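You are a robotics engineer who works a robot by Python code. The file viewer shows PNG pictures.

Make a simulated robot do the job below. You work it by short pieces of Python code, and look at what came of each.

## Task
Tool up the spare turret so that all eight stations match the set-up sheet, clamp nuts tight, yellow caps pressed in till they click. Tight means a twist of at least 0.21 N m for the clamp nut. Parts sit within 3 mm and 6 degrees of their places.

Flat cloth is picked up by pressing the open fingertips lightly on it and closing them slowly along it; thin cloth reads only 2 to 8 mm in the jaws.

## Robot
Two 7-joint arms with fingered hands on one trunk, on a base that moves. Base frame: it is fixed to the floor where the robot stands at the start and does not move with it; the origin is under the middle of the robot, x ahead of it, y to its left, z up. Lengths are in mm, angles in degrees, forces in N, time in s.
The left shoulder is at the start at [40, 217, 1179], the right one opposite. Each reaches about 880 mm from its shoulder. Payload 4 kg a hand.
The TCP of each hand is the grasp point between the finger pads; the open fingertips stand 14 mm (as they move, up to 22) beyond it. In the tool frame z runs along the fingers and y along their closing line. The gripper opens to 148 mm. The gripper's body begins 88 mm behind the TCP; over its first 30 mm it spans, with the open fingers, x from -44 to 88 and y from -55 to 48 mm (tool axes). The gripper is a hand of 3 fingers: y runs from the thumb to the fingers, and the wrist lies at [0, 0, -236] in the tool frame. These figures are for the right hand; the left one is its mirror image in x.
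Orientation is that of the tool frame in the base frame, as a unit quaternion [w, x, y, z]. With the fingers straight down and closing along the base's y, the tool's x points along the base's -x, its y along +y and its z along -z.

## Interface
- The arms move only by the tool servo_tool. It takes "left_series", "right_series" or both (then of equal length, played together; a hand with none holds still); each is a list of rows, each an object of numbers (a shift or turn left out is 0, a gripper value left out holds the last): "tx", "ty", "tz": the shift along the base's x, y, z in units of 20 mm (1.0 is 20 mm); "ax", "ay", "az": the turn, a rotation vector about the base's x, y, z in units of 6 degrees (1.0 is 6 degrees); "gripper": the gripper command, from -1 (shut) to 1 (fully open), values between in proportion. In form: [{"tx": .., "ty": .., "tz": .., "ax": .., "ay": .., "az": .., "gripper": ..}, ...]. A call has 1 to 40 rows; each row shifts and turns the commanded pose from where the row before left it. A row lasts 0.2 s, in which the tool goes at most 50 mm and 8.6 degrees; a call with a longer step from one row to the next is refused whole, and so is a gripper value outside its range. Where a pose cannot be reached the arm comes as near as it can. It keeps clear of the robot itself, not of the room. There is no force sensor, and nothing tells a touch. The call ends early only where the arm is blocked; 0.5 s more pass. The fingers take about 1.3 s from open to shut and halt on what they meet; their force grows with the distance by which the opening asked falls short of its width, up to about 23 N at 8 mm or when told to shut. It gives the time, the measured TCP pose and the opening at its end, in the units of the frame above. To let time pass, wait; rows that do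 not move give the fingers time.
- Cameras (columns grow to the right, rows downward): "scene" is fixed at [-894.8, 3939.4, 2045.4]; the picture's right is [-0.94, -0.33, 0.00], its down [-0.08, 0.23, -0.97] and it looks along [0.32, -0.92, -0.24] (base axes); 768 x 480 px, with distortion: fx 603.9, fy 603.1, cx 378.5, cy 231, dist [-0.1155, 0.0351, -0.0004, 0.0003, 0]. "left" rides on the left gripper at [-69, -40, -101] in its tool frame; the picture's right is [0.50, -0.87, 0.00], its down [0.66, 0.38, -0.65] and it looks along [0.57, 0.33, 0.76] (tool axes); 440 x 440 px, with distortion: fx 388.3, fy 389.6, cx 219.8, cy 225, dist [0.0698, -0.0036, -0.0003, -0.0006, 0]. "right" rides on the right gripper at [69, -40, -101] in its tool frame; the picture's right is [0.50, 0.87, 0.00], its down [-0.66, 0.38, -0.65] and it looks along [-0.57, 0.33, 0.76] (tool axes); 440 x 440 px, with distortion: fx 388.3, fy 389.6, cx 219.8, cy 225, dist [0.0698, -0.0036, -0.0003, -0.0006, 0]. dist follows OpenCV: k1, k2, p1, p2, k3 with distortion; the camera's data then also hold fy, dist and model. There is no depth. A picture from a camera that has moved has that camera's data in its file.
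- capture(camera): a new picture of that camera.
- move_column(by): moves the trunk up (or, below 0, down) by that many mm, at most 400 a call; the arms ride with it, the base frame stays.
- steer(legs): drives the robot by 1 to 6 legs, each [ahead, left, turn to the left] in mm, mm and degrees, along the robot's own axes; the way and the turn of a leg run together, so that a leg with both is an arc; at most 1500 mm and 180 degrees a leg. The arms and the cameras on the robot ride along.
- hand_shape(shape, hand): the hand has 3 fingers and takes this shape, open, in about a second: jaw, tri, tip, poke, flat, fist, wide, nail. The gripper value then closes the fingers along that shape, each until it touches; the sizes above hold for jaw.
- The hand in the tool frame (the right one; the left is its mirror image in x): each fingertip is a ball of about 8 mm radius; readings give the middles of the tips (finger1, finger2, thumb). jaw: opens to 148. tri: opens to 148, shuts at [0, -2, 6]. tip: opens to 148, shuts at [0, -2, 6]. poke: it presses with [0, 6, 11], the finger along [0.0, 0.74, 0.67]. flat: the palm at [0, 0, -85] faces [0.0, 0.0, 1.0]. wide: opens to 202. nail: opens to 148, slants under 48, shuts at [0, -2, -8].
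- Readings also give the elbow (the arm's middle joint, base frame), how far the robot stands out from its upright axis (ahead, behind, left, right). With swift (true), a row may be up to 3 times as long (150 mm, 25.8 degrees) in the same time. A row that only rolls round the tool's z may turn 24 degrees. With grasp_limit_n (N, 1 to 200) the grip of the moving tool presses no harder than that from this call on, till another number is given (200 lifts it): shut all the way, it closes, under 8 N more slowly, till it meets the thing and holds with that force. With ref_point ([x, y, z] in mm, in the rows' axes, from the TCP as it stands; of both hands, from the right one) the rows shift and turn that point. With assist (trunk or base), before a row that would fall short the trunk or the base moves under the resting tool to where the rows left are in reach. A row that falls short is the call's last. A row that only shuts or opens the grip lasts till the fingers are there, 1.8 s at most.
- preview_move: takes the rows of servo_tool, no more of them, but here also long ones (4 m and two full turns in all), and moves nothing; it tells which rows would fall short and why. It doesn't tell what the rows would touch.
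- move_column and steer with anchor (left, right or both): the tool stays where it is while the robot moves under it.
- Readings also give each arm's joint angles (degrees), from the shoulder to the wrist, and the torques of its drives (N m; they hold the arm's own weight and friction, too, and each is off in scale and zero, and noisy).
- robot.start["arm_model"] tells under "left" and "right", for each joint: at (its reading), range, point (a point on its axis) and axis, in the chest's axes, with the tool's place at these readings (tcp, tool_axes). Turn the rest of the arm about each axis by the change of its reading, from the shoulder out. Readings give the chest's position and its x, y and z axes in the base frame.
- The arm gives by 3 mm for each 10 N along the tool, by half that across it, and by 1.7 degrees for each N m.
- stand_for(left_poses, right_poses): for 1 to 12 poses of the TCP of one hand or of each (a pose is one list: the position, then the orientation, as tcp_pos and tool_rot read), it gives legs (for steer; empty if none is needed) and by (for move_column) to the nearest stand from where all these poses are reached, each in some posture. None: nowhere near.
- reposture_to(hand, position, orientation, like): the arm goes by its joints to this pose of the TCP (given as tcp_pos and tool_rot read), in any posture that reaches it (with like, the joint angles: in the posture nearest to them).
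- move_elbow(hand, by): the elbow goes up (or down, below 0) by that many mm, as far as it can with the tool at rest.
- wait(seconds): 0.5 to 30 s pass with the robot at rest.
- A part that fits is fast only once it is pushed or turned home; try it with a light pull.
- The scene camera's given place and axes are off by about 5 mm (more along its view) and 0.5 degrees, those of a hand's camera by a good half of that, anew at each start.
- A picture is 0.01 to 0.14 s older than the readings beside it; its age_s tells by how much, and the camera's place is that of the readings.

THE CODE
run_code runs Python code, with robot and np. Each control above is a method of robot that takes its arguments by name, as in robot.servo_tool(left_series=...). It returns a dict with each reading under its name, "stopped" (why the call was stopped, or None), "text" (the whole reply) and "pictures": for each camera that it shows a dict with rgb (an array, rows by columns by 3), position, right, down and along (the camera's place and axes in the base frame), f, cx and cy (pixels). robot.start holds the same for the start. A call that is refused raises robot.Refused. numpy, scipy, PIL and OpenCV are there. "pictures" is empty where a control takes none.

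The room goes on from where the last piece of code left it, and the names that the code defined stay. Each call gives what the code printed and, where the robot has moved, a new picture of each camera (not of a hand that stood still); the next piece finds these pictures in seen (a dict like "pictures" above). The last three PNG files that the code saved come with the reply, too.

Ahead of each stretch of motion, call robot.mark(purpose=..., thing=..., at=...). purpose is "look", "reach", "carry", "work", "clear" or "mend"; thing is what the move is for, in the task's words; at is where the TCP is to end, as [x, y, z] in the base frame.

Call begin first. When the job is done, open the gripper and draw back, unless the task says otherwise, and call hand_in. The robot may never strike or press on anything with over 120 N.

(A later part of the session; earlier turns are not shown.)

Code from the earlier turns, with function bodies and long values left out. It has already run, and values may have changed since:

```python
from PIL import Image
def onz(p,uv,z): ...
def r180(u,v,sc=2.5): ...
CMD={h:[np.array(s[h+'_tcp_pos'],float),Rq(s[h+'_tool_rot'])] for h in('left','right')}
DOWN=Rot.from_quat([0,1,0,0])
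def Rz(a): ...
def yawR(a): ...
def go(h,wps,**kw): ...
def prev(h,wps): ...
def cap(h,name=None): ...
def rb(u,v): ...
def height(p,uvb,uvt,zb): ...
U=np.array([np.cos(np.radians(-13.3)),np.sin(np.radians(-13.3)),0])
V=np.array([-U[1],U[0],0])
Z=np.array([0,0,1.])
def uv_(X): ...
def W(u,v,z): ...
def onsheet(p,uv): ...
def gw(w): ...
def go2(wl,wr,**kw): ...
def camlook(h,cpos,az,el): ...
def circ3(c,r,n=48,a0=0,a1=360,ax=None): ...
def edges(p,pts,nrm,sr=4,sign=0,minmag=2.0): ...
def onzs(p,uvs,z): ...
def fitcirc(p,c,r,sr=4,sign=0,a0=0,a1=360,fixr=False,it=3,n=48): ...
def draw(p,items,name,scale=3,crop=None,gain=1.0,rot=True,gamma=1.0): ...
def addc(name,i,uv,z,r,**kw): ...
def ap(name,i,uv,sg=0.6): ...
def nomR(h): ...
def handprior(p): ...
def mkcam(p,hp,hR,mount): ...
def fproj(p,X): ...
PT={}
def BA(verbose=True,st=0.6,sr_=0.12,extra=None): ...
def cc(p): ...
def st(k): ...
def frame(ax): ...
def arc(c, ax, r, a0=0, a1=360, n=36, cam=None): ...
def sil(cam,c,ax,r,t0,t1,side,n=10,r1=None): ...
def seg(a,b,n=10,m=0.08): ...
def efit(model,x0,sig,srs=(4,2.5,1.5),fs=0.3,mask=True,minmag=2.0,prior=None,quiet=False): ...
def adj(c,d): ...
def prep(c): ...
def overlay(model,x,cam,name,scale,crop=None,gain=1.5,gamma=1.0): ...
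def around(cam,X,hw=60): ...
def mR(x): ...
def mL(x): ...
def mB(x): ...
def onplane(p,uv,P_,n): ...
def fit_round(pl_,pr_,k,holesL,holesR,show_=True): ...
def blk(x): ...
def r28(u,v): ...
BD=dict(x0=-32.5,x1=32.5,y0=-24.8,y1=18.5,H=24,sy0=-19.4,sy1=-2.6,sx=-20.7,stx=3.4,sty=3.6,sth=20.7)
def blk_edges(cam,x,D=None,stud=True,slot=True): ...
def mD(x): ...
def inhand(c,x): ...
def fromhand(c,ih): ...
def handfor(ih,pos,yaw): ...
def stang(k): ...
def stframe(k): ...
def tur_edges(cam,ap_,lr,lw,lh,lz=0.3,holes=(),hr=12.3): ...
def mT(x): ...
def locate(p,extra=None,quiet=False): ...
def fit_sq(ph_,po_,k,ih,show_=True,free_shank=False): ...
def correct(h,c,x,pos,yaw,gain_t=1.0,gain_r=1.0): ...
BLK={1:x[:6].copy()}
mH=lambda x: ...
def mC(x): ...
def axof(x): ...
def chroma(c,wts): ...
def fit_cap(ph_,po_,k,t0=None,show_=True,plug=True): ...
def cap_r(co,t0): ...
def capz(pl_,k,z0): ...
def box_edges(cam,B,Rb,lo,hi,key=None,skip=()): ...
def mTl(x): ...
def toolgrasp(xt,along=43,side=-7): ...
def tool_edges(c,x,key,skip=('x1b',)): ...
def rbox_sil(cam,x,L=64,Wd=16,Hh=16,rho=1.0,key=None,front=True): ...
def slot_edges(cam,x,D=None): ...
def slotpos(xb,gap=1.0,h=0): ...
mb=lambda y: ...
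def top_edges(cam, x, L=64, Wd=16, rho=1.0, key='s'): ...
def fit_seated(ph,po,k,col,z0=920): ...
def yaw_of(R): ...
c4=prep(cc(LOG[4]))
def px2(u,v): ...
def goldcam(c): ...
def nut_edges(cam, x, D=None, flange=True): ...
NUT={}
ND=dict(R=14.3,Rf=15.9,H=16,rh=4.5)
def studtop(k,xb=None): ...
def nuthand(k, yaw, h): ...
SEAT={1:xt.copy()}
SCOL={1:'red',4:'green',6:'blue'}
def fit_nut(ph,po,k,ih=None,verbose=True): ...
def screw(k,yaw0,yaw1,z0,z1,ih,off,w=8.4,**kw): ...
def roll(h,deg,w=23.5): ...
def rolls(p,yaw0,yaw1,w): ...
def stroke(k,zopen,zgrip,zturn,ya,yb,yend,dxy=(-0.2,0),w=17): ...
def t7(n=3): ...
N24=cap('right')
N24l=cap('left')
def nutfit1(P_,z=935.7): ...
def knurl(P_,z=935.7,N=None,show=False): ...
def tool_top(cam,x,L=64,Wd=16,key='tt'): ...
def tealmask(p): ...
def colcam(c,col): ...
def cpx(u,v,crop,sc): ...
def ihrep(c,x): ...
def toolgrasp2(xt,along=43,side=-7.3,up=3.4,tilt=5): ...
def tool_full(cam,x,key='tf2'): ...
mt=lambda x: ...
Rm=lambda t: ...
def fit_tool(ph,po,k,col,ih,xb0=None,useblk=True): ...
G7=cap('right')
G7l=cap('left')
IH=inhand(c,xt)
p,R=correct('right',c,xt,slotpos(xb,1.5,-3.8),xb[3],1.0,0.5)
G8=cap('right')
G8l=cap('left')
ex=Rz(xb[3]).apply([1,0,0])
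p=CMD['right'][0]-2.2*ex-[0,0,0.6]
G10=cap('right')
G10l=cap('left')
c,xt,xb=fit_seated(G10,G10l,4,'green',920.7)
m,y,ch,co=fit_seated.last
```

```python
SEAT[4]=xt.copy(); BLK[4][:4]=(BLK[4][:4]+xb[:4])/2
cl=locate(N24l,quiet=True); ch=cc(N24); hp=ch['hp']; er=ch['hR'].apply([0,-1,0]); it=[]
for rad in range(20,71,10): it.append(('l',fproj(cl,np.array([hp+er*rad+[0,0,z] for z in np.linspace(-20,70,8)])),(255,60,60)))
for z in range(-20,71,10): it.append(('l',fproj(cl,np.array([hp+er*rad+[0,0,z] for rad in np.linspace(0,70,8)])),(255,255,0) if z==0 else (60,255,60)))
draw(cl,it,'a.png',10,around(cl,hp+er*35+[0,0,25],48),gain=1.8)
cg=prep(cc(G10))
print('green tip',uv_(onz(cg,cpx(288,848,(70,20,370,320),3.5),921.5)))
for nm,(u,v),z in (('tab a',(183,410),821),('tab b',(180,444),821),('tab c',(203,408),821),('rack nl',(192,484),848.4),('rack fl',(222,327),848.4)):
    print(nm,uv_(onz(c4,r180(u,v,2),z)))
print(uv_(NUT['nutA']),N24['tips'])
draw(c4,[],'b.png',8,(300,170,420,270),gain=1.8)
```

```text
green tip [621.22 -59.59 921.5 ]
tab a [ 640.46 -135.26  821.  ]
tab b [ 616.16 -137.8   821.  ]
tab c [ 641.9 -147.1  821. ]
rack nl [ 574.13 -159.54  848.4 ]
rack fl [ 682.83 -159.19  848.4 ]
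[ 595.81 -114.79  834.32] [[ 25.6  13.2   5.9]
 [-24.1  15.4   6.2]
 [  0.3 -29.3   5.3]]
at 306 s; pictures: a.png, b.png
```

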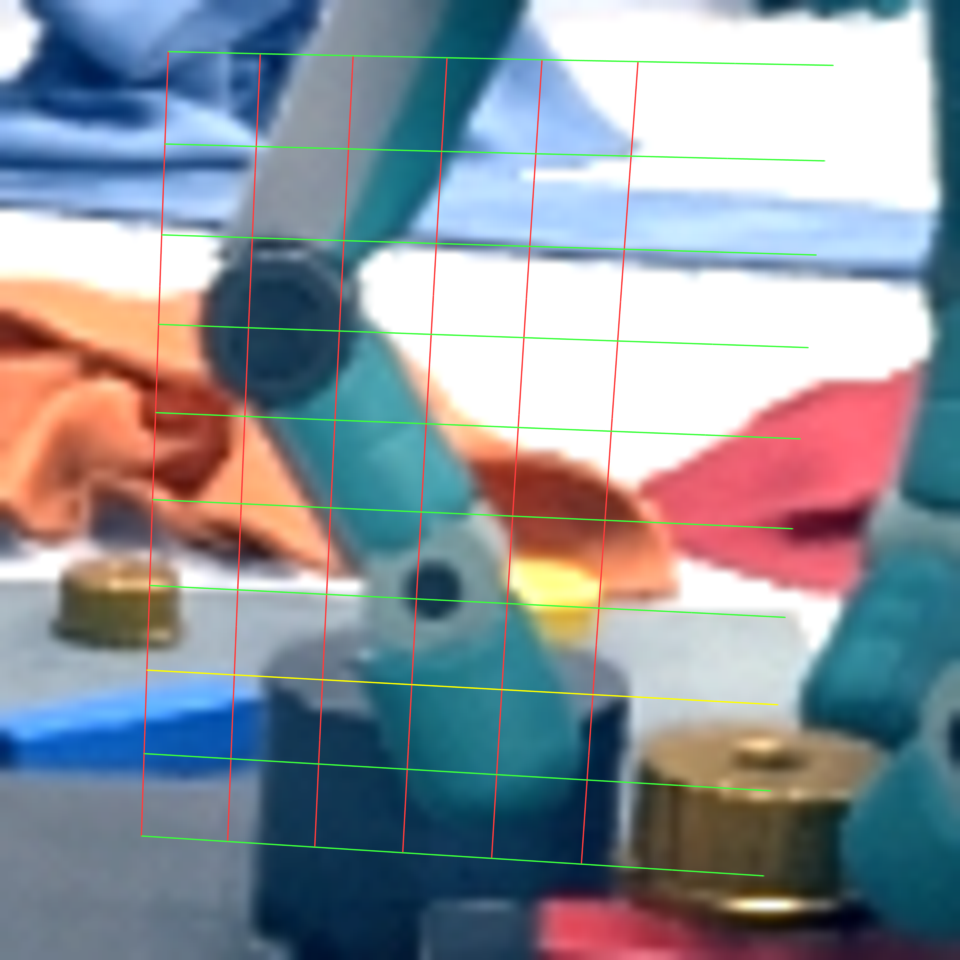

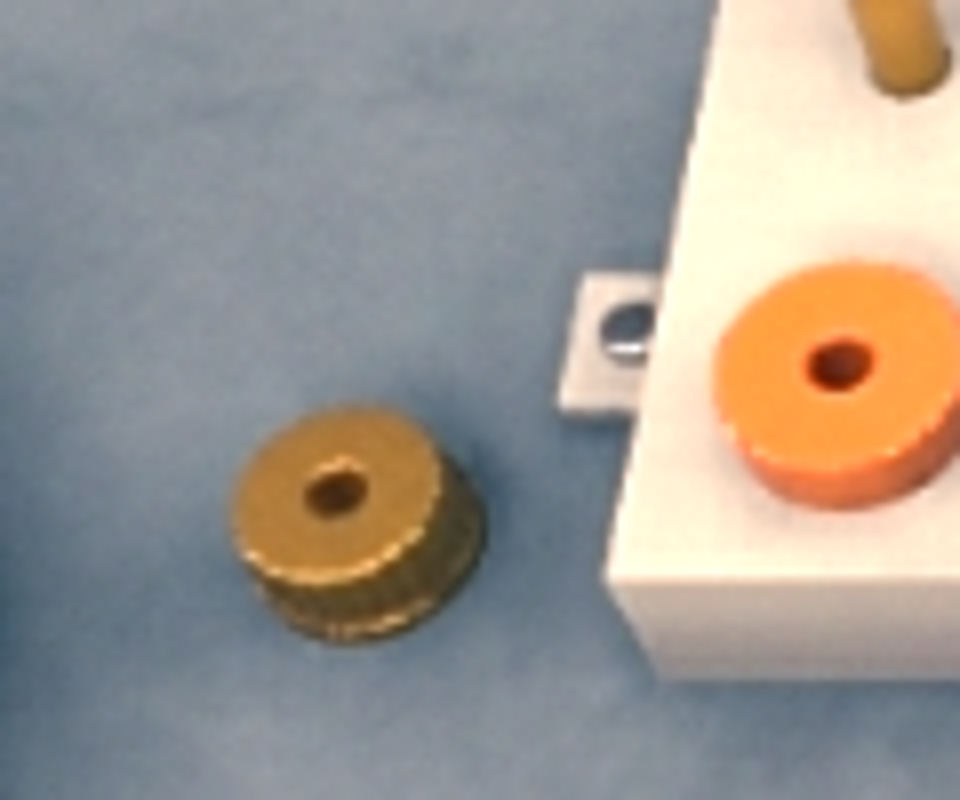

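```python
def handpts(w):
    d=(w-41)/2; ch_=[(29.0+d,-7,9.0,11.5),(38.0+.85*d,10.5,8.5,11),(56+.5*d,40.5,8.7,10.5),(40,90,9,11)]
    P=[]
    for (r0,z0,a0,b0),(r1,z1,a1,b1) in zip(ch_[:-1],ch_[1:]):
        for t in np.linspace(0,1,7):
            r_,z_,a_,b_=[(1-t)*u+t*v for u,v in zip((r0,z0,a0,b0),(r1,z1,a1,b1))]
            for ph in np.radians(np.arange(0,360,30)):
                for s in (-1,-.7,0,.7,1):
                    k=(1-abs(s)**4*0.4)
                    P.append((r_+a_*k*np.cos(ph),s*b_,z_+a_*k*np.sin(ph)))
    P=np.array(P); out=[]
    for a in (30,150,270):
        q=P.copy(); q[:,0]+=1.0*(a==270); out.append(Rz(a).apply(q))
    cam=np.array([(r_,s,z_) for r_,z_ in((100,116),(88,97),(76,106),(88,127),(94,106)) for s in(-13,0,13)])
    out.append(Rz(210).apply(cam))
    pal=np.array([(55*np.cos(a),55*np.sin(a),88) for a in np.radians(np.arange(0,360,20))])
    return np.vstack(out+[pal])   # in the frame of a hand with yaw 0, z up
def polyd(P,poly):
    poly=np.array(poly,float); d=np.full(len(P),1e9); inside=np.ones(len(P),bool); sg=np.sign(np.cross(poly[1]-poly[0],poly[2]-poly[1]))
    for a,b in zip(poly,np.roll(poly,-1,0)):
        e=b-a; t=np.clip((P-a)@e/(e@e),0,1); d=np.minimum(d,np.linalg.norm(P-a-t[:,None]*e,axis=1)); inside&=(e[0]*(P[:,1]-a[1])-e[1]*(P[:,0]-a[0]))*sg>=0
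    return np.where(inside,-d,d)
circ=lambda u,v,r:[(u+r*np.cos(a),v+r*np.sin(a)) for a in np.radians(np.arange(0,360,20))]
OBS={'turret':([uv_(PT[k])[:2] for k in('c12','c23','c34','c45','c56','c67','c78','c81')],0,888.4),'rack':([(574,-159.4),(683,-159.2),(683,-359),(574,-359)],0,848.4),
 'tab':([(616,-136),(641,-136),(641,-160),(616,-160)],0,823),'green':([(604,-45.4),(621.5,-60),(615.4,-34)],904,922),'orange':(circ(*uv_(PT['or'])[:2],17.5),0,861),
 'gold':(circ(658,-190,7),0,935),'blk4':([uv_(blk(BLK[4])(q))[:2] for q in([-35.7,-24.9,0],[29.7,-24.9,0],[29.7,18.9,0],[-35.7,18.9,0])],0,912.5),'sheet':([(688,-192),(750,-192),(750,344),(688,344)],989,1030)}
def clear(uvz,yaw,w,obs,R=None):
    P=handpts(w); P=(Rz(yaw+13.3) if R is None else Rz(13.3)*R*DOWN.inv()).apply(P)+uvz; res={}
    for k,(poly,zb,zt) in obs.items():
        d=polyd(P[:,:2],poly); up=np.maximum(P[:,2]-zt,0); res[k]=round(float(np.where(up>0,np.hypot(np.maximum(d,0),up),d).min()),1)
    return res
na=uv_(NUT['nutA'])
for yaw in range(90,330,10):
    best=max(((min(clear([na[0]+du,na[1]+dv,838.3],yaw,35,OBS).values()),du,dv) for du in(-2,0,2) for dv in(-2,0,2)))
    print(yaw,best,clear([na[0],na[1],838.3],yaw,35,OBS))
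```

```text
90 (-2.9, -2, -2) {'turret': -5.0, 'rack': 1.1, 'tab': 16.0, 'green': 7.2, 'orange': 7.6, 'gold': 4.3, 'blk4': 24.7, 'sheet': 14.1}
100 (0.9, 2, 0) {'turret': 1.6, 'rack': 0.9, 'tab': 12.0, 'green': 9.0, 'orange': 4.4, 'gold': 5.3, 'blk4': 22.2, 'sheet': 4.2}
110 (-1.0, -2, 2) {'turret': 9.6, 'rack': 0.8, 'tab': 7.8, 'green': 7.2, 'orange': 4.0, 'gold': 19.3, 'blk4': 24.7, 'sheet': -3.0}
120 (-5.3, -2, 2) {'turret': 18.6, 'rack': 0.9, 'tab': 4.2, 'green': 9.0, 'orange': 4.5, 'gold': 34.7, 'blk4': 22.2, 'sheet': -7.3}
130 (-6.6, -2, 2) {'turret': 28.4, 'rack': 1.5, 'tab': 1.5, 'green': 1.8, 'orange': 7.5, 'gold': 30.2, 'blk4': 24.7, 'sheet': -8.6}
140 (-6.4, -2, 2) {'turret': 21.9, 'rack': 2.9, 'tab': 1.3, 'green': -1.5, 'orange': 12.9, 'gold': 27.9, 'blk4': 22.2, 'sheet': -8.4}
150 (-6.1, -2, 2) {'turret': 13.0, 'rack': 6.4, 'tab': 0.5, 'green': -0.5, 'orange': 20.7, 'gold': 27.8, 'blk4': 15.9, 'sheet': -8.1}
160 (-2.8, -2, 2) {'turret': 5.2, 'rack': 10.4, 'tab': 1.5, 'green': 1.5, 'orange': 29.0, 'gold': 29.1, 'blk4': 9.4, 'sheet': -4.8}
170 (0.2, 0, -2) {'turret': -1.2, 'rack': 14.5, 'tab': 1.4, 'green': 7.0, 'orange': 36.1, 'gold': 34.4, 'blk4': 8.2, 'sheet': 1.5}
180 (-3.8, 2, -2) {'turret': -6.6, 'rack': 7.9, 'tab': 4.0, 'green': 9.0, 'orange': 29.3, 'gold': 35.9, 'blk4': 9.6, 'sheet': 10.5}
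190 (-7.5, 2, -2) {'turret': -9.6, 'rack': 4.0, 'tab': 7.3, 'green': 7.2, 'orange': 21.1, 'gold': 36.3, 'blk4': 16.1, 'sheet': 22.0}
200 (-6.5, 2, -2) {'turret': -9.3, 'rack': 1.7, 'tab': 11.6, 'green': 9.0, 'orange': 13.3, 'gold': 35.9, 'blk4': 22.2, 'sheet': 29.1}
210 (-3.7, 2, -2) {'turret': -5.7, 'rack': 1.1, 'tab': 15.8, 'green': 7.2, 'orange': 7.6, 'gold': 36.3, 'blk4': 22.8, 'sheet': 29.8}
220 (0.9, 2, 0) {'turret': 1.0, 'rack': 0.9, 'tab': 12.0, 'green': 9.0, 'orange': 4.4, 'gold': 35.9, 'blk4': 22.2, 'sheet': 32.0}
230 (1.3, 2, 2) {'turret': 9.1, 'rack': 0.8, 'tab': 7.8, 'green': 7.2, 'orange': 4.0, 'gold': 36.3, 'blk4': 22.8, 'sheet': 36.0}
240 (1.7, 2, 2) {'turret': 18.3, 'rack': 0.9, 'tab': 4.2, 'green': 9.0, 'orange': 4.5, 'gold': 35.9, 'blk4': 22.2, 'sheet': 37.6}
250 (1.5, 0, 0) {'turret': 28.3, 'rack': 1.5, 'tab': 1.5, 'green': 1.7, 'orange': 7.5, 'gold': 30.2, 'blk4': 23.1, 'sheet': 37.3}
260 (1.0, 0, -2) {'turret': 22.3, 'rack': 2.9, 'tab': 1.3, 'green': -0.5, 'orange': 12.9, 'gold': 27.9, 'blk4': 22.2, 'sheet': 37.6}
270 (1.1, -2, -2) {'turret': 13.5, 'rack': 6.4, 'tab': 0.5, 'green': -0.6, 'orange': 20.7, 'gold': 27.8, 'blk4': 16.4, 'sheet': 37.3}
280 (3.0, -2, 0) {'turret': 5.8, 'rack': 10.4, 'tab': 1.5, 'green': 2.3, 'orange': 29.0, 'gold': 29.1, 'blk4': 10.3, 'sheet': 37.6}
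290 (1.0, 2, 0) {'turret': -0.4, 'rack': 14.4, 'tab': 1.4, 'green': 7.2, 'orange': 36.1, 'gold': 34.4, 'blk4': 9.2, 'sheet': 33.2}
300 (-2.9, 2, -2) {'turret': -5.7, 'rack': 7.6, 'tab': 4.0, 'green': 9.0, 'orange': 29.3, 'gold': 35.9, 'blk4': 10.4, 'sheet': 30.3}
310 (-6.6, 2, -2) {'turret': -8.7, 'rack': 3.3, 'tab': 7.3, 'green': 7.2, 'orange': 20.8, 'gold': 36.3, 'blk4': 16.6, 'sheet': 29.4}
320 (-5.5, 2, -2) {'turret': -8.3, 'rack': 1.5, 'tab': 11.6, 'green': 9.0, 'orange': 13.0, 'gold': 35.9, 'blk4': 22.2, 'sheet': 29.1}
at 306 s; pictures: none, as the robot has not moved
```

```python
for yaw in (274,276,278,280):
    print(yaw,[(du,dv,min(clear([na[0]+du,na[1]+dv,838.3],yaw,35,OBS).values())) for du,dv in((-2,0),(-2,-1),(-1.5,-1.5),(-1,-2))])
p0,R0=CMD['right']; pa=W(na[0]-2,na[1]-1,0)
wr=[dict(p=p0+[0,0,28]-4*U,R=Rz(8)*R0,n=3),dict(p=W(585,-75,975),R=yawR(195),g=gw(36),w=8.4),dict(p=pa+[0,0,960],R=yawR(262),w=8.4),dict(p=pa+[0,0,935],R=yawR(278),w=8.4),dict(p=pa+[0,0,892],v=22)]
rr=prev('right',wr)
if 'every row is in reach' in rr['text']:
    robot.mark(purpose='reach',thing='clamp nut for station 4',at=[float(v) for v in wr[-1]['p']])
    r=go('right',wr)
    M0=cap('right');M0l=cap('left')
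    cn=goldcam(prep(cc(M0)))
    mn=lambda y: nut_edges(cn,np.r_[y[:3],0,0])
    y,sd=efit(mn,[*NUT['nutA'][:2],833.6],[2,2,.6],srs=(7,3,1.5)); print(y,uv_(y),sd,'hand',uv_(cn['hp']),cn['hp']-CMD['right'][0])
    overlay(mn,y,cn,'a.png',2.3,gain=1.8)
```

```text
274 [(-2, 0, 0.7), (-2, -1, 0.5), (-1.5, -1.5, 0.5), (-1, -2, 0.5)]
276 [(-2, 0, 1.4), (-2, -1, 0.6), (-1.5, -1.5, 0.5), (-1, -2, 0.5)]
278 [(-2, 0, 2.2), (-2, -1, 1.2), (-1.5, -1.5, 0.8), (-1, -2, 0.5)]
280 [(-2, 0, 3.0), (-2, -1, 2.0), (-1.5, -1.5, 1.6), (-1, -2, 1.1)]
23 every row is in reach
right fingertips at the last pose, as now bent (base frame): [[562.0, -227.0, 887.0], [567.0, -269.0, 887.0], [527.0, -253.0, 887.0]]
right t 311.1 pos [ 552.8 -249.   894.5] err [1.55 0.29 2.5 ] roterr [-0.02  0.32 -0.3 ] w 36.8 stop None
   J [104.5, 29.1, -124.0, 89.3, -96.8, 75.6, -169.1] T [19.88, -1.82, 5.41, -1.77, 0.05, -0.19, -0.01]
cap 187 right cam-in-read [  70.35  -40.7  -100.55] cam-in-cmd [  70.6   -38.19 -103.3 ]
cap 188 left cam-in-read [ -67.83  -38.81 -101.26] cam-in-cmd [ -69.23  -40.05 -101.73]
  fit n/med [(20, -0.08, 0.16), (20, -0.15, 0.3), (22, -0.35, 0.5)]
[ 555.39 -248.91  832.6 ] [ 597.76 -114.47  832.6 ] [0.12 0.17 0.38] hand [ 594.77 -114.66  894.33] [1.19 0.88 2.33]
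at 311 s; pictures: scene, right, a.png
```

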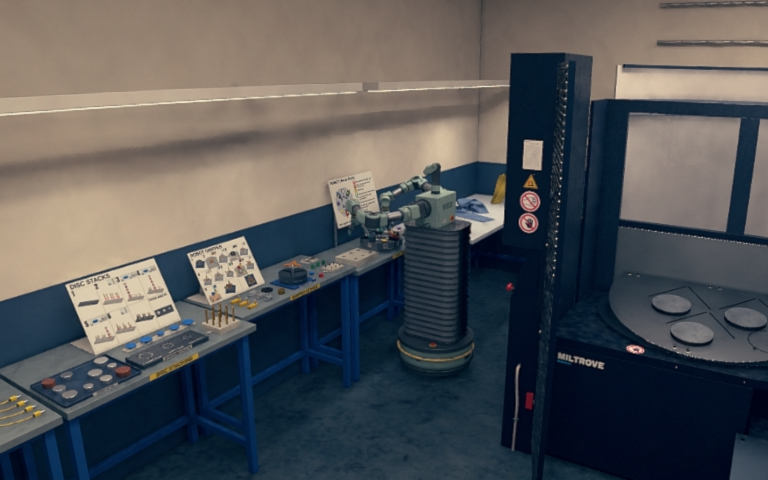

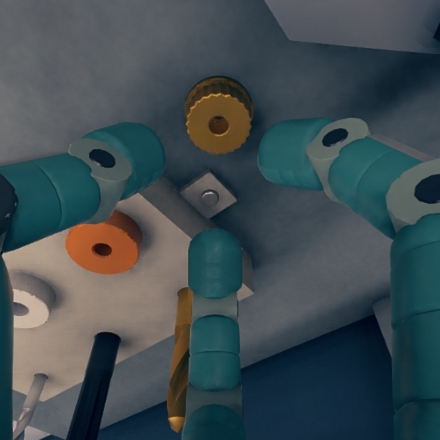

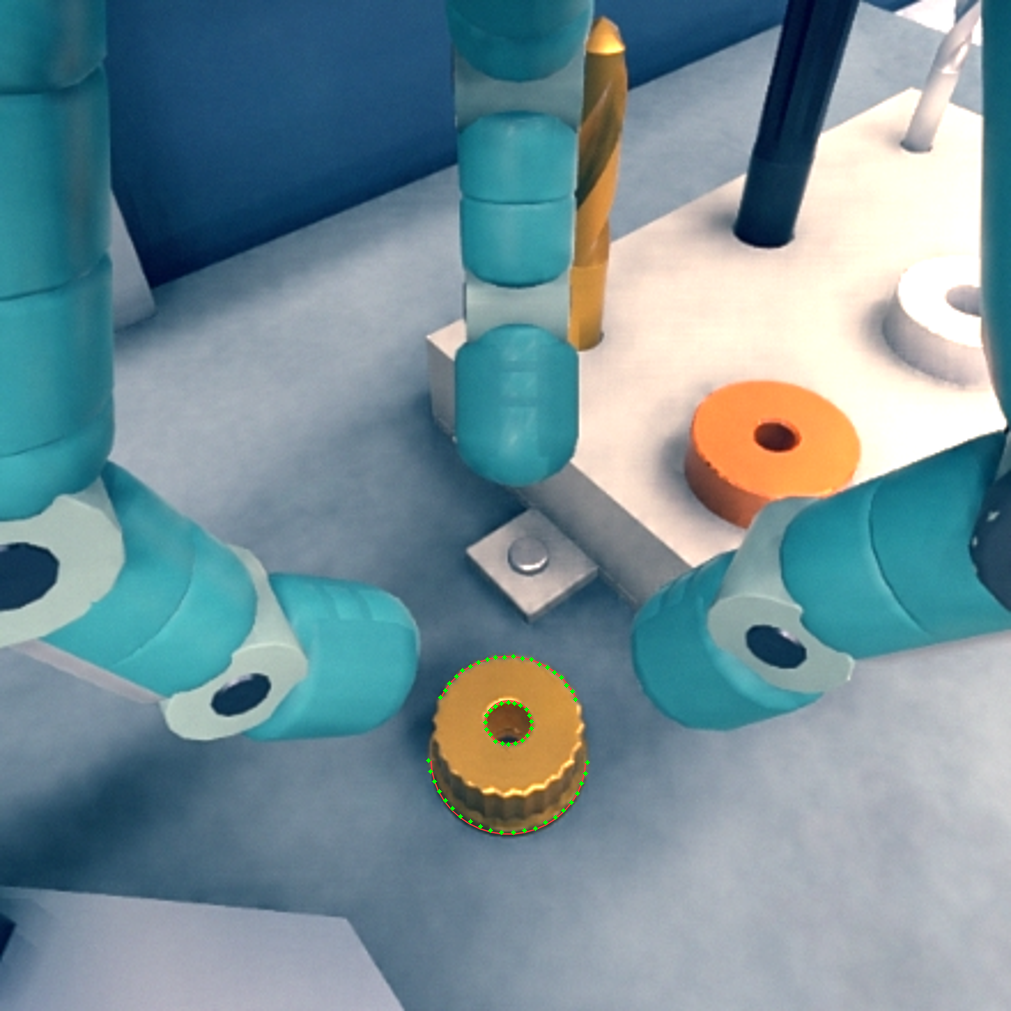

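```python
y[2]=833.3
p=CMD['right'][0]+(np.r_[y[:2],y[2]+6.0]-cn['hp'])-1.6*U
r=go('right',[dict(p=p+[0,0,10],g=gw(35),v=14),dict(p=p,n=2)])
M1=cap('right')
cn=goldcam(prep(cc(M1)))
y,sd=efit(mn,y,[2,2,.6],srs=(6,3,1.5)); print(y,sd,'hand',cn['hp'],'in hand',cn['hR'].inv().apply(y-cn['hp']),r['right_fingertips'])
overlay(mn,y,cn,'a.png',2.3,gain=1.8)
```

```text
right t 312.8 pos [ 553.3 -248.3  838.3] err [0.65 1.13 1.33] roterr [-0.02  0.32 -0.3 ] w 36.5 stop None
   J [98.0, 28.0, -124.5, 86.3, -99.3, 70.7, -167.0] T [19.96, -0.44, 5.11, -1.38, 0.06, -0.18, 0.0]
cap 189 right cam-in-read [  68.79  -40.31 -100.35] cam-in-cmd [  69.98  -38.58 -101.93]
  fit n/med [(16, -0.05, 0.18), (9, 0.04, 0.32), (16, -0.08, 0.46)]
[ 555.62 -248.98  832.39] [0.11 0.14 0.24] hand [ 553.29 -248.32  837.97] in hand [-0.97  2.25  5.57] [[22.2, 12.8, 6.2], [-21.7, 12.1, 5.8], [-0.3, -25.8, 5.8]]
at 313 s; pictures: scene, right, a.png
```

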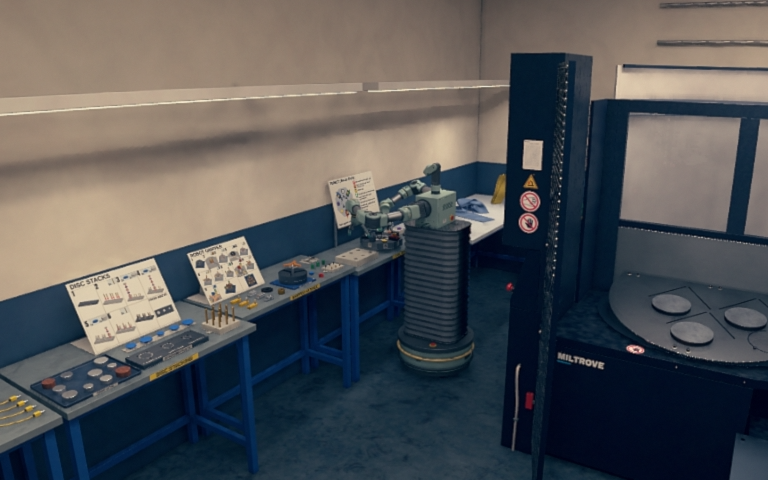

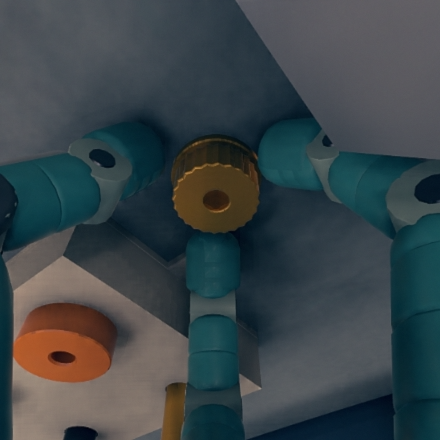

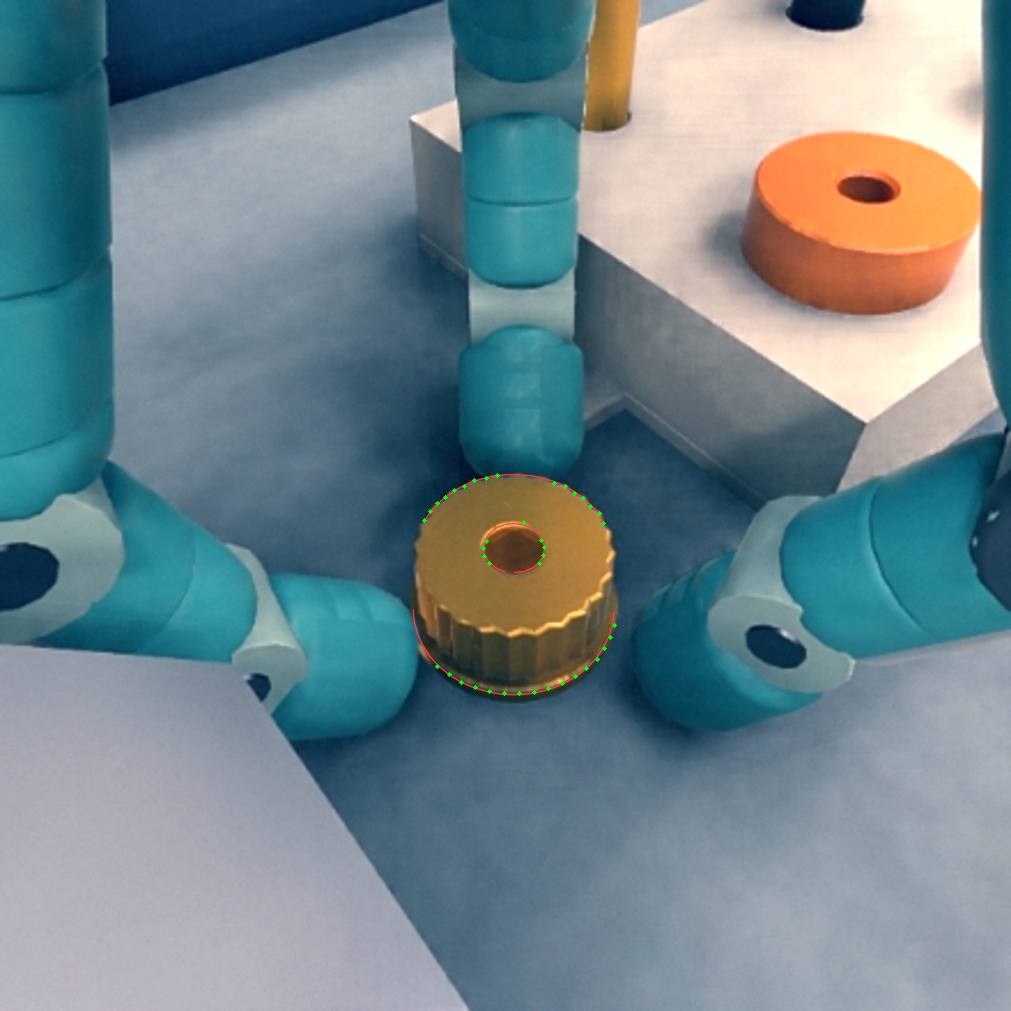

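```python
p=CMD['right'][0]+cn['hR'].apply([0,1.8,0.4])
r=go('right',[dict(p=p,g=-1,n=1),dict(p=p,n=1)],grasp_limit_n=12)
print(r['right_fingertips'])
if 20<r['right_opening']<29 if 'right_opening' in r else True:
    IHN=np.array([-0.5,-0.2,4.4])
    def nuthand(k,yaw,h,off=(0.6,0.3,0.8)):
        R=yawR(yaw); return studtop(k)+[0,0,h+15.2]-R.apply(IHN)-np.array(off),R
    pn,Rn=nuthand(4,284,7)
    robot.mark(purpose='carry',thing='clamp nut onto the stud of station 4',at=[float(v) for v in pn])
    wr=[dict(p=p+[0,0,12],n=2),dict(p=p+[0,0,112],v=25),dict(p=p+[0,0,135]+18*V,n=1),dict(p=pn+[0,0,14]-15*V,R=Rn,v=35),dict(p=pn,n=2)]
    rr=prev('right',wr)
    if 'every row is in reach' in rr['text']:
        r=go('right',wr)
        M2=cap('right');M2l=cap('left')
print([k for k in r if k.startswith('right')])
```

```text
right t 313.7 pos [ 554.9 -248.6  838. ] err [0.47 0.59 1.44] roterr [-0.02  0.32 -0.3 ] w 24.2 stop None
   J [97.9, 27.8, -124.4, 86.0, -99.2, 70.7, -167.2] T [20.21, -1.27, 5.32, -1.97, 0.13, -0.14, -0.06]
[[16.6, 10.8, 5.8], [-18.2, 9.4, 6.7], [-0.2, -20.4, 6.4]]
12 right hand would fall short: row 6 (row 6: joint 7 at its end (1 is at the shoulder); short by 16.0 mm and 1.0 degrees; another posture of the arm reaches the last pose; with assist the robot looks for a place from which the rows are in reach)
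right fingertips at the last pose, as now bent (base frame): [[581.0, -118.0, 954.0], [589.0, -152.0, 954.0], [556.0, -142.0, 954.0]]
['right_tcp_pos', 'right_tool_rot', 'right_gripper_width', 'right_shape', 'right_fingertips', 'right_joint angles', 'right_joint torques', 'right_elbow', "right joints allow a turn about the tool's z of"]
at 314 s; pictures: scene, right
```

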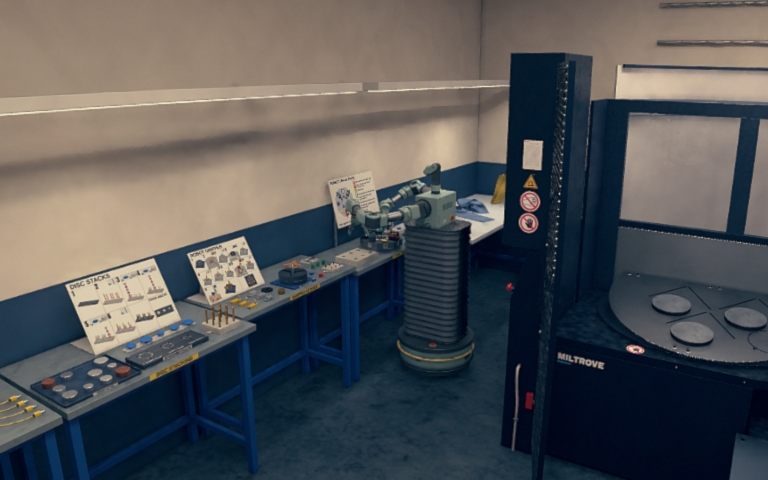

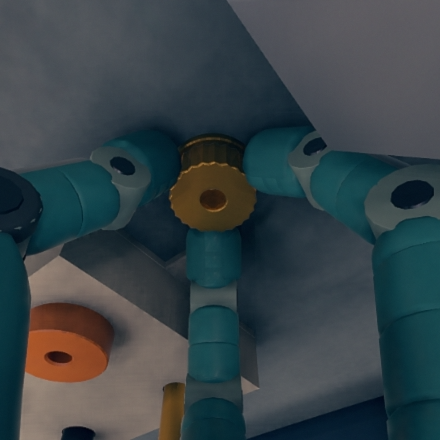

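```python
def fit_nut(ph,po,k,ih=None,verbose=True):
    ih=IHN if ih is None else ih; H=ND['H']
    ch=prep(cc(ph)); co=locate(po,quiet=True) if po is not None else None
    xb=BLK[k].copy(); xb[4:]=0
    chg=goldcam(ch); cog=goldcam(co) if co is not None else None; chc=colcam(ch,SCOL[k])
    def m(y):
        c=adj(ch,y[:6]); cg=adj(chg,y[:6])
        t=c['hp']+c['hR'].apply(y[6:9]); x=np.r_[t,y[9:11]]
        out=blk_edges(c,xb,stud=False)+top_edges(adj(chc,y[:6]),SEAT[k])+nut_edges(cg,x)
        out.append((c,arc(studtop(k)-[0,0,BD['sth']],Z,4,-70,70,8,cam=c)))
        if co is not None:
            ax=axof(x[3:5])
            out+=[(cog,arc(t-ax*(H-.5),ax,ND['Rf'],-80,80,16,cam=cog)),(cog,arc(t,ax,ND['R'],110,250,12,cam=cog))]
        return out
    y0=np.r_[np.zeros(6),ih,0,0]
    y,sd=efit(m,y0,[1,1,.8,.15,.15,.15,.4,.4,.8,1.2,1.2],srs=(5,3,1.5,1.2),quiet=not verbose)
    c=adj(ch,y[:6]); t=c['hp']+c['hR'].apply(y[6:9]); bot=t-H*axof(y[9:11]); s=studtop(k)
    print('camadj',y[:6],'inhand',y[6:9],'tilt',y[9:11],'sd',sd[:3],sd[6:]); print('bottom - stud top',bot-s,'top-stud',t-s,'top z',t[2],'hand-cmd',c['hp']-ph['cmd'][0])
    fit_nut.last=(m,y,ch,co)
    return c,np.r_[t,y[9:11]],bot-s
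c,xn,d=fit_nut(M2,M2l,4)
m,y,ch,co=fit_nut.last
overlay(m,y,ch,'a.png',4,(100,0,340,260),gain=2.0,gamma=0.7)
overlay(m,y,co,'b.png',12,around(co,studtop(4),36),gain=2,gamma=.8)
```

```text
Traceback (most recent call last):
  File "code142", line 21, in <module>
    c,xn,d=fit_nut(M2,M2l,4)
                   ^^
NameError: name 'M2' is not defined
at 314 s; pictures: none, as the robot has not moved
```

```python
pn,Rn=nuthand(4,279,7)
wr=[dict(p=p+[0,0,12],n=2),dict(p=p+[0,0,62],v=25),dict(p=p+[0,0,112],R=yawR(272),v=25),dict(p=p+[0,0,135]+18*V,R=yawR(270),n=1),dict(p=pn+[0,0,14]-15*V,R=yawR(277),v=35),dict(p=pn,R=Rn,n=2)]
rr=prev('right',wr)
if 'every row is in reach' in rr['text']:
    r=go('right',wr)
    M2=cap('right');M2l=cap('left')
    c,xn,d=fit_nut(M2,M2l,4)
    m,y,ch,co=fit_nut.last
    overlay(m,y,ch,'a.png',4,(100,0,340,260),gain=2.0,gamma=0.7)
    overlay(m,y,co,'b.png',12,around(co,studtop(4),36),gain=2,gamma=.8)
```

```text
12 every row is in reach
right fingertips at the last pose, as now bent (base frame): [[582.0, -119.0, 954.0], [588.0, -153.0, 954.0], [555.0, -140.0, 954.0]]
right t 316.8 pos [ 575.  -136.2  959.6] err [0.01 0.43 1.15] roterr [ 0.06  0.25 -0.08] w 25.4 stop None
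   J [108.6, 16.1, -118.0, 85.4, -93.0, 83.1, -165.0] T [21.26, -0.48, 5.43, -2.48, 0.15, -0.08, -0.08]
cap 190 right cam-in-read [  69.56  -41.35 -100.51] cam-in-cmd [  69.87  -40.76 -101.95]
cap 191 left cam-in-read [ -67.92  -38.75 -101.17] cam-in-cmd [ -69.62  -40.11 -102.08]
  fit n/med [(13, -0.05, 0.09), (2, 0.68, 0.68), (7, 0.14, 0.14), (6, 0.03, 0.05), (6, -0.04, 0.04), (6, 0.1, 0.16), (7, -0.01, 0.04), 0, (3, -0.42, 0.42), (11, -0.02, 0.06), (12, -0.13, 0.13), 0, (5, -0.41, 0.45), (14, -0.21, 0.55), (2, 0.63, 0.63)]
camadj [-0.55 -0.92 -0.67 -0.08 -0.   -0.01] inhand [-0.24  0.45  3.85] tilt [ 0.53 -1.17] sd [0.13 0.16 0.21] [0.19 0.12 0.27 0.65 0.51]
bottom - stud top [-1.32  0.17  6.96] top-stud [-1.18 -0.14 22.16] top z 954.8094789754016 hand-cmd [-1.16 -0.2   0.21]
at 317 s; pictures: scene, right, a.png, b.png
```

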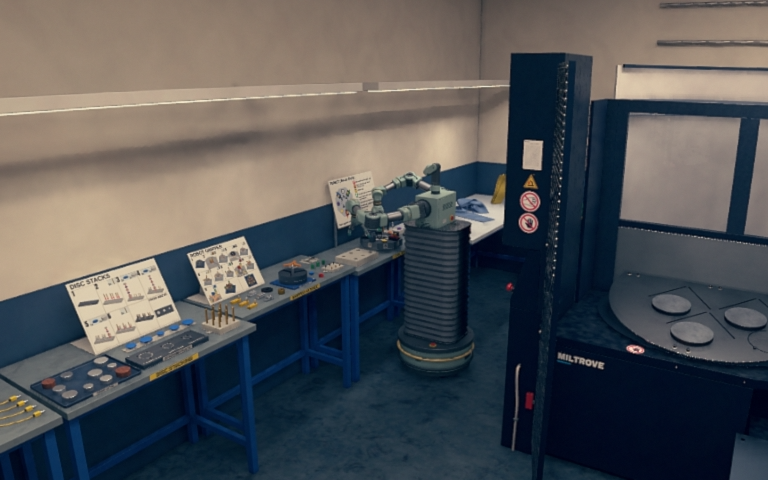

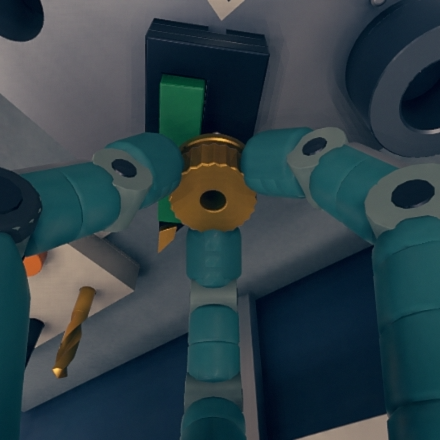

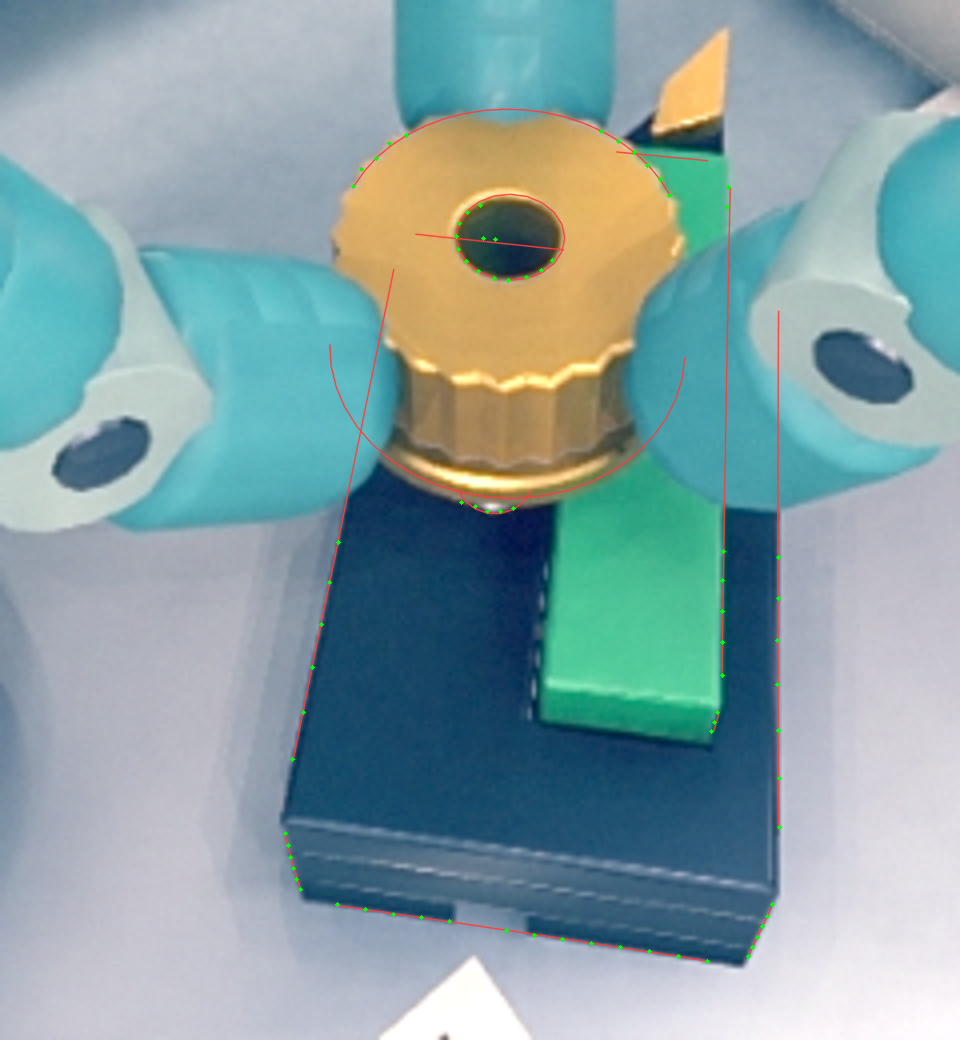

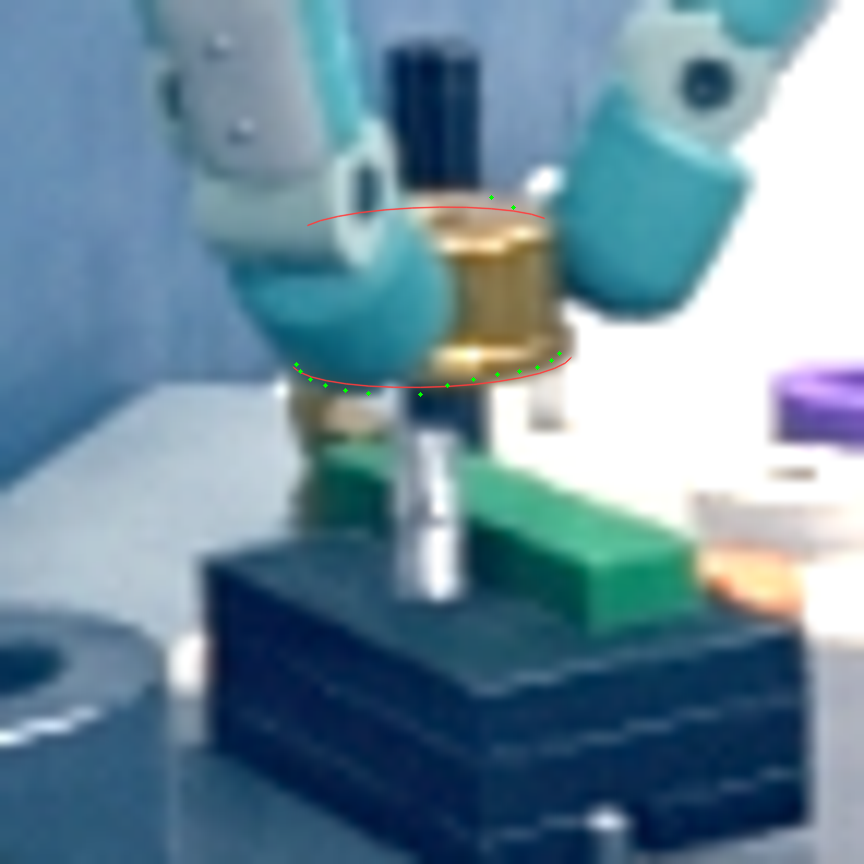

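```python
IHN=y[6:9].copy()
p0=CMD['right'][0]; p1=p0+[0.9,0.0,-5]; p2=p1+[0,0,-10.0]
r=go('right',[dict(p=p1,n=2),dict(p=p2,n=5)])
M3=cap('right');M3l=cap('left')
c,xn,d=fit_nut(M3,M3l,4)
m,y,ch,co=fit_nut.last
overlay(m,y,ch,'a.png',4,(100,0,340,260),gain=2.0,gamma=0.7)
overlay(m,y,co,'b.png',12,around(co,studtop(4),36),gain=2,gamma=.8)
```

```text
right t 318.6 pos [ 576.9 -135.7  945.2] err [1.01 0.93 1.75] roterr [-0.1   0.24  0.08] w 24.9 stop None
   J [107.1, 16.0, -118.3, 85.1, -93.8, 81.8, -164.3] T [21.1, -0.94, 5.4, -2.49, 0.34, 0.03, -0.11]
cap 192 right cam-in-read [ 68.01 -42.   -99.09] cam-in-cmd [  68.82  -40.52 -100.95]
cap 193 left cam-in-read [ -67.87  -38.72 -101.26] cam-in-cmd [ -69.46  -40.04 -101.97]
  fit n/med [(12, 0.01, 0.08), 0, (6, 0.07, 0.11), (5, -0.01, 0.04), (6, -0.23, 0.23), (6, 0.05, 0.08), (8, -0.22, 0.22), 0, (3, -0.23, 0.23), (12, -0.05, 0.12), (12, -0.24, 0.24), 0, 0, (15, -0.0, 0.16), (4, 0.6, 0.6)]
camadj [-0.72 -1.24 -0.28 -0.04 -0.06 -0.1 ] inhand [-0.46  0.49  3.52] tilt [ 0.18 -0.44] sd [0.09 0.13 0.19] [0.17 0.11 0.23 0.6  0.52]
bottom - stud top [ 0.21 -0.93 -7.48] top-stud [ 0.26 -1.05  7.72] top z 940.3706224231149 hand-cmd [-0.7  -0.89  0.44]
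at 319 s; pictures: scene, right, a.png, b.png
```

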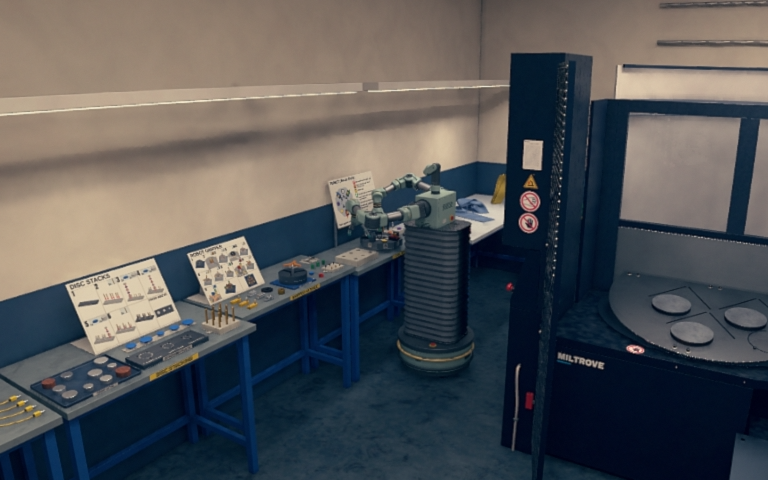

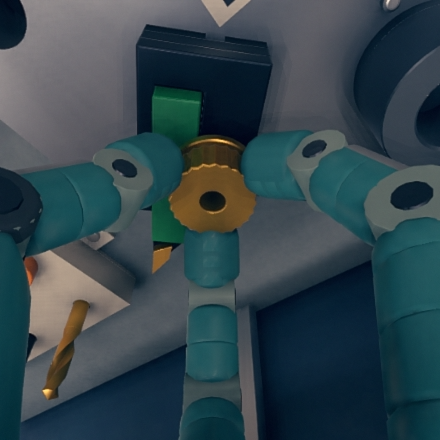

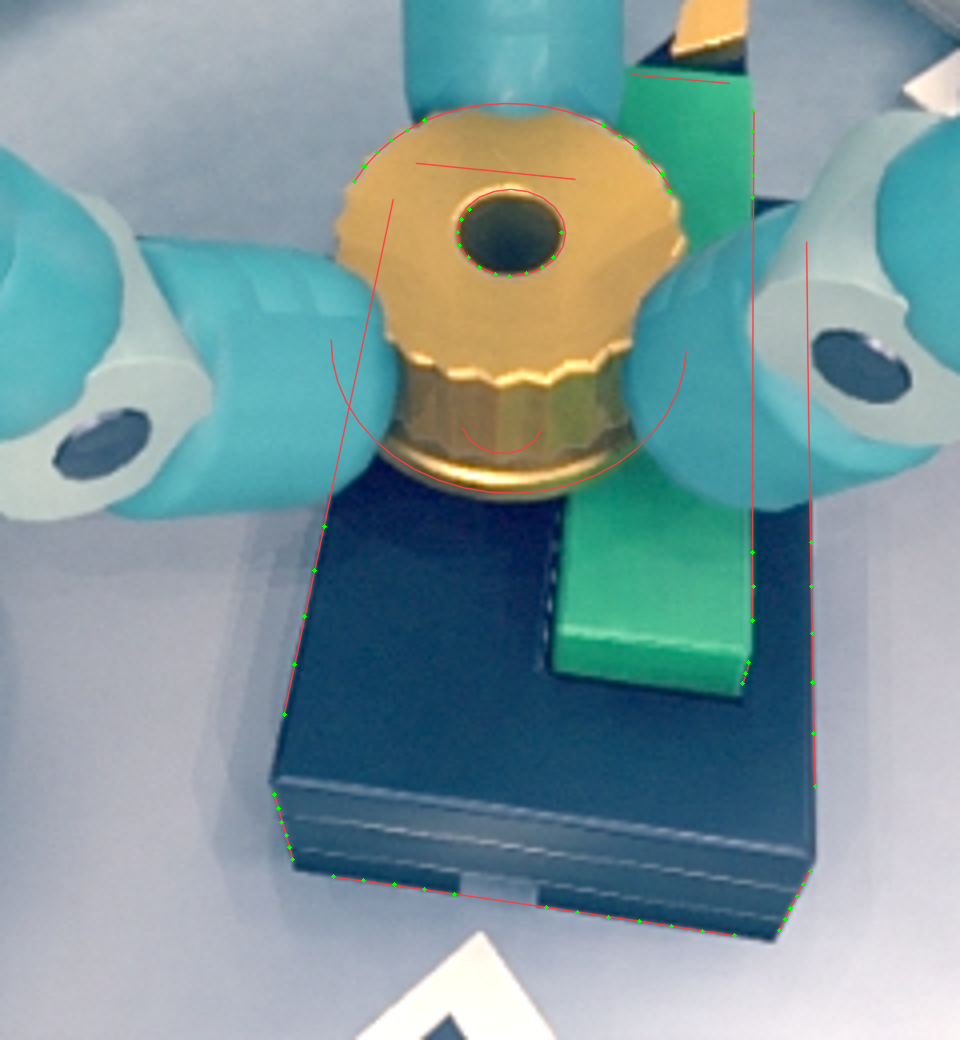

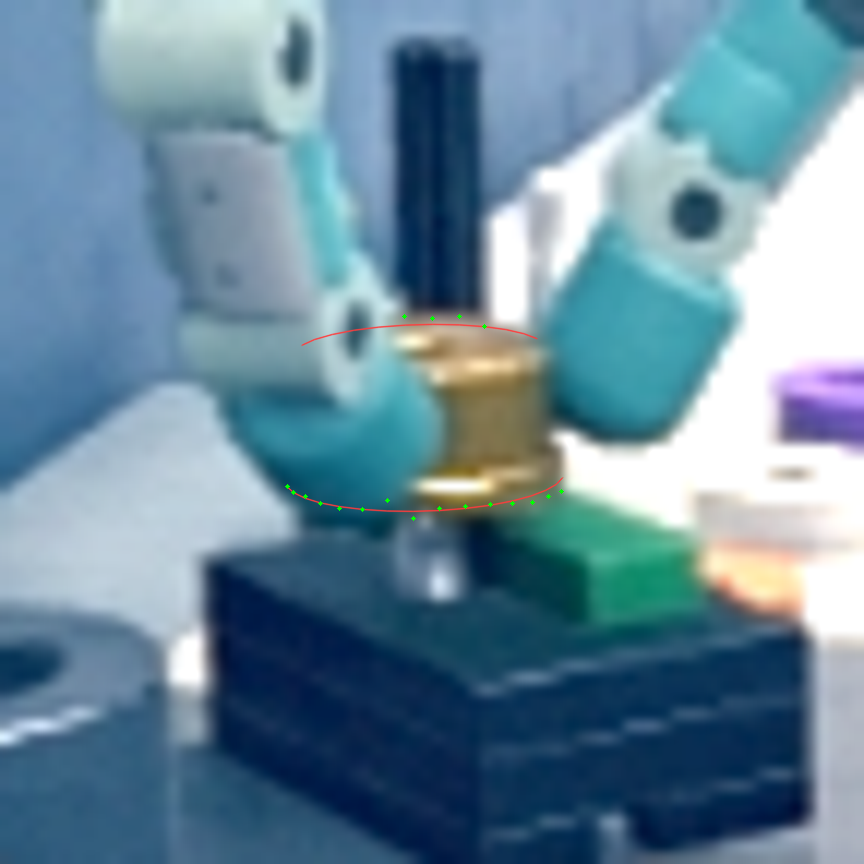

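```python
s4=studtop(4); print(CMD['right'][0]-s4)
pt=np.r_[s4[:2]+[0.2,0.4],CMD['right'][0][2]-1.3]
wr=[dict(p=pt,R=yawR(273),n=1)]+rolls(pt,273,-62,16)
rr=prev('right',wr)
if 'every row is in reach' in rr['text']:
    robot.mark(purpose='work',thing='screw the clamp nut of station 4 tight',at=[float(v) for v in pt])
    r=go('right',wr,grasp_limit_n=16); TURN=279+62
    print(r["right joints allow a turn about the tool's z of"])
    M4=cap('right');M4l=cap('left')
    c,xn,d=fit_nut(M4,M4l,4)
    m,y,ch,co=fit_nut.last
    overlay(m,y,ch,'a.png',4,(100,0,340,260),gain=2.0,gamma=0.7)
    Image.fromarray(np.hstack([draw(P_,[],None,10,around(co,studtop(4),36),gain=2,gamma=0.8) for P_ in (M3l,M4l)])).save('b.png')
```

```text
[ 0.42  0.23 10.8 ]
22 every row is in reach
right fingertips at the last pose, as now bent (base frame): [[577.0, -118.0, 938.0], [592.0, -148.0, 937.0], [559.0, -146.0, 938.0]]
right t 323.9 pos [ 576.6 -136.5  943.7] err [ 0.93 -0.05  1.55] roterr [-0.2   0.12  0.25] w 25.4 stop None
   J [95.6, 19.5, -98.9, 85.1, -115.4, 100.7, 172.4] T [21.5, -0.77, 7.24, -0.55, 0.37, -0.1, -0.03]
[0.0, -340.0]
cap 194 right cam-in-read [ 69.89 -40.78 -98.6 ] cam-in-cmd [  69.44  -39.95 -100.15]
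cap 195 left cam-in-read [ -67.96  -38.66 -101.17] cam-in-cmd [ -69.61  -39.99 -102.16]
  fit n/med [(13, -0.08, 0.18), 0, (11, 0.03, 0.22), (3, 0.09, 0.09), (6, -0.1, 0.13), (2, 0.05, 0.05), (9, -0.5, 0.55), 0, (3, 0.32, 0.32), (9, -0.26, 0.26), (13, -0.12, 0.16), (9, -0.48, 0.48), 0, (9, 0.02, 0.12), (3, 0.22, 0.22)]
camadj [-0.34 -1.1   0.66 -0.02 -0.03 -0.1 ] inhand [-0.95  0.54  4.16] tilt [-1.15  0.32] sd [0.13 0.11 0.24] [0.17 0.1  0.25 0.57 0.6 ]
bottom - stud top [ 1.29 -1.21 -8.97] top-stud [ 0.99 -1.13  6.23] top z 938.8808907359504 hand-cmd [-0.13 -0.93  0.9 ]
at 324 s; pictures: scene, right, a.png, b.png
```

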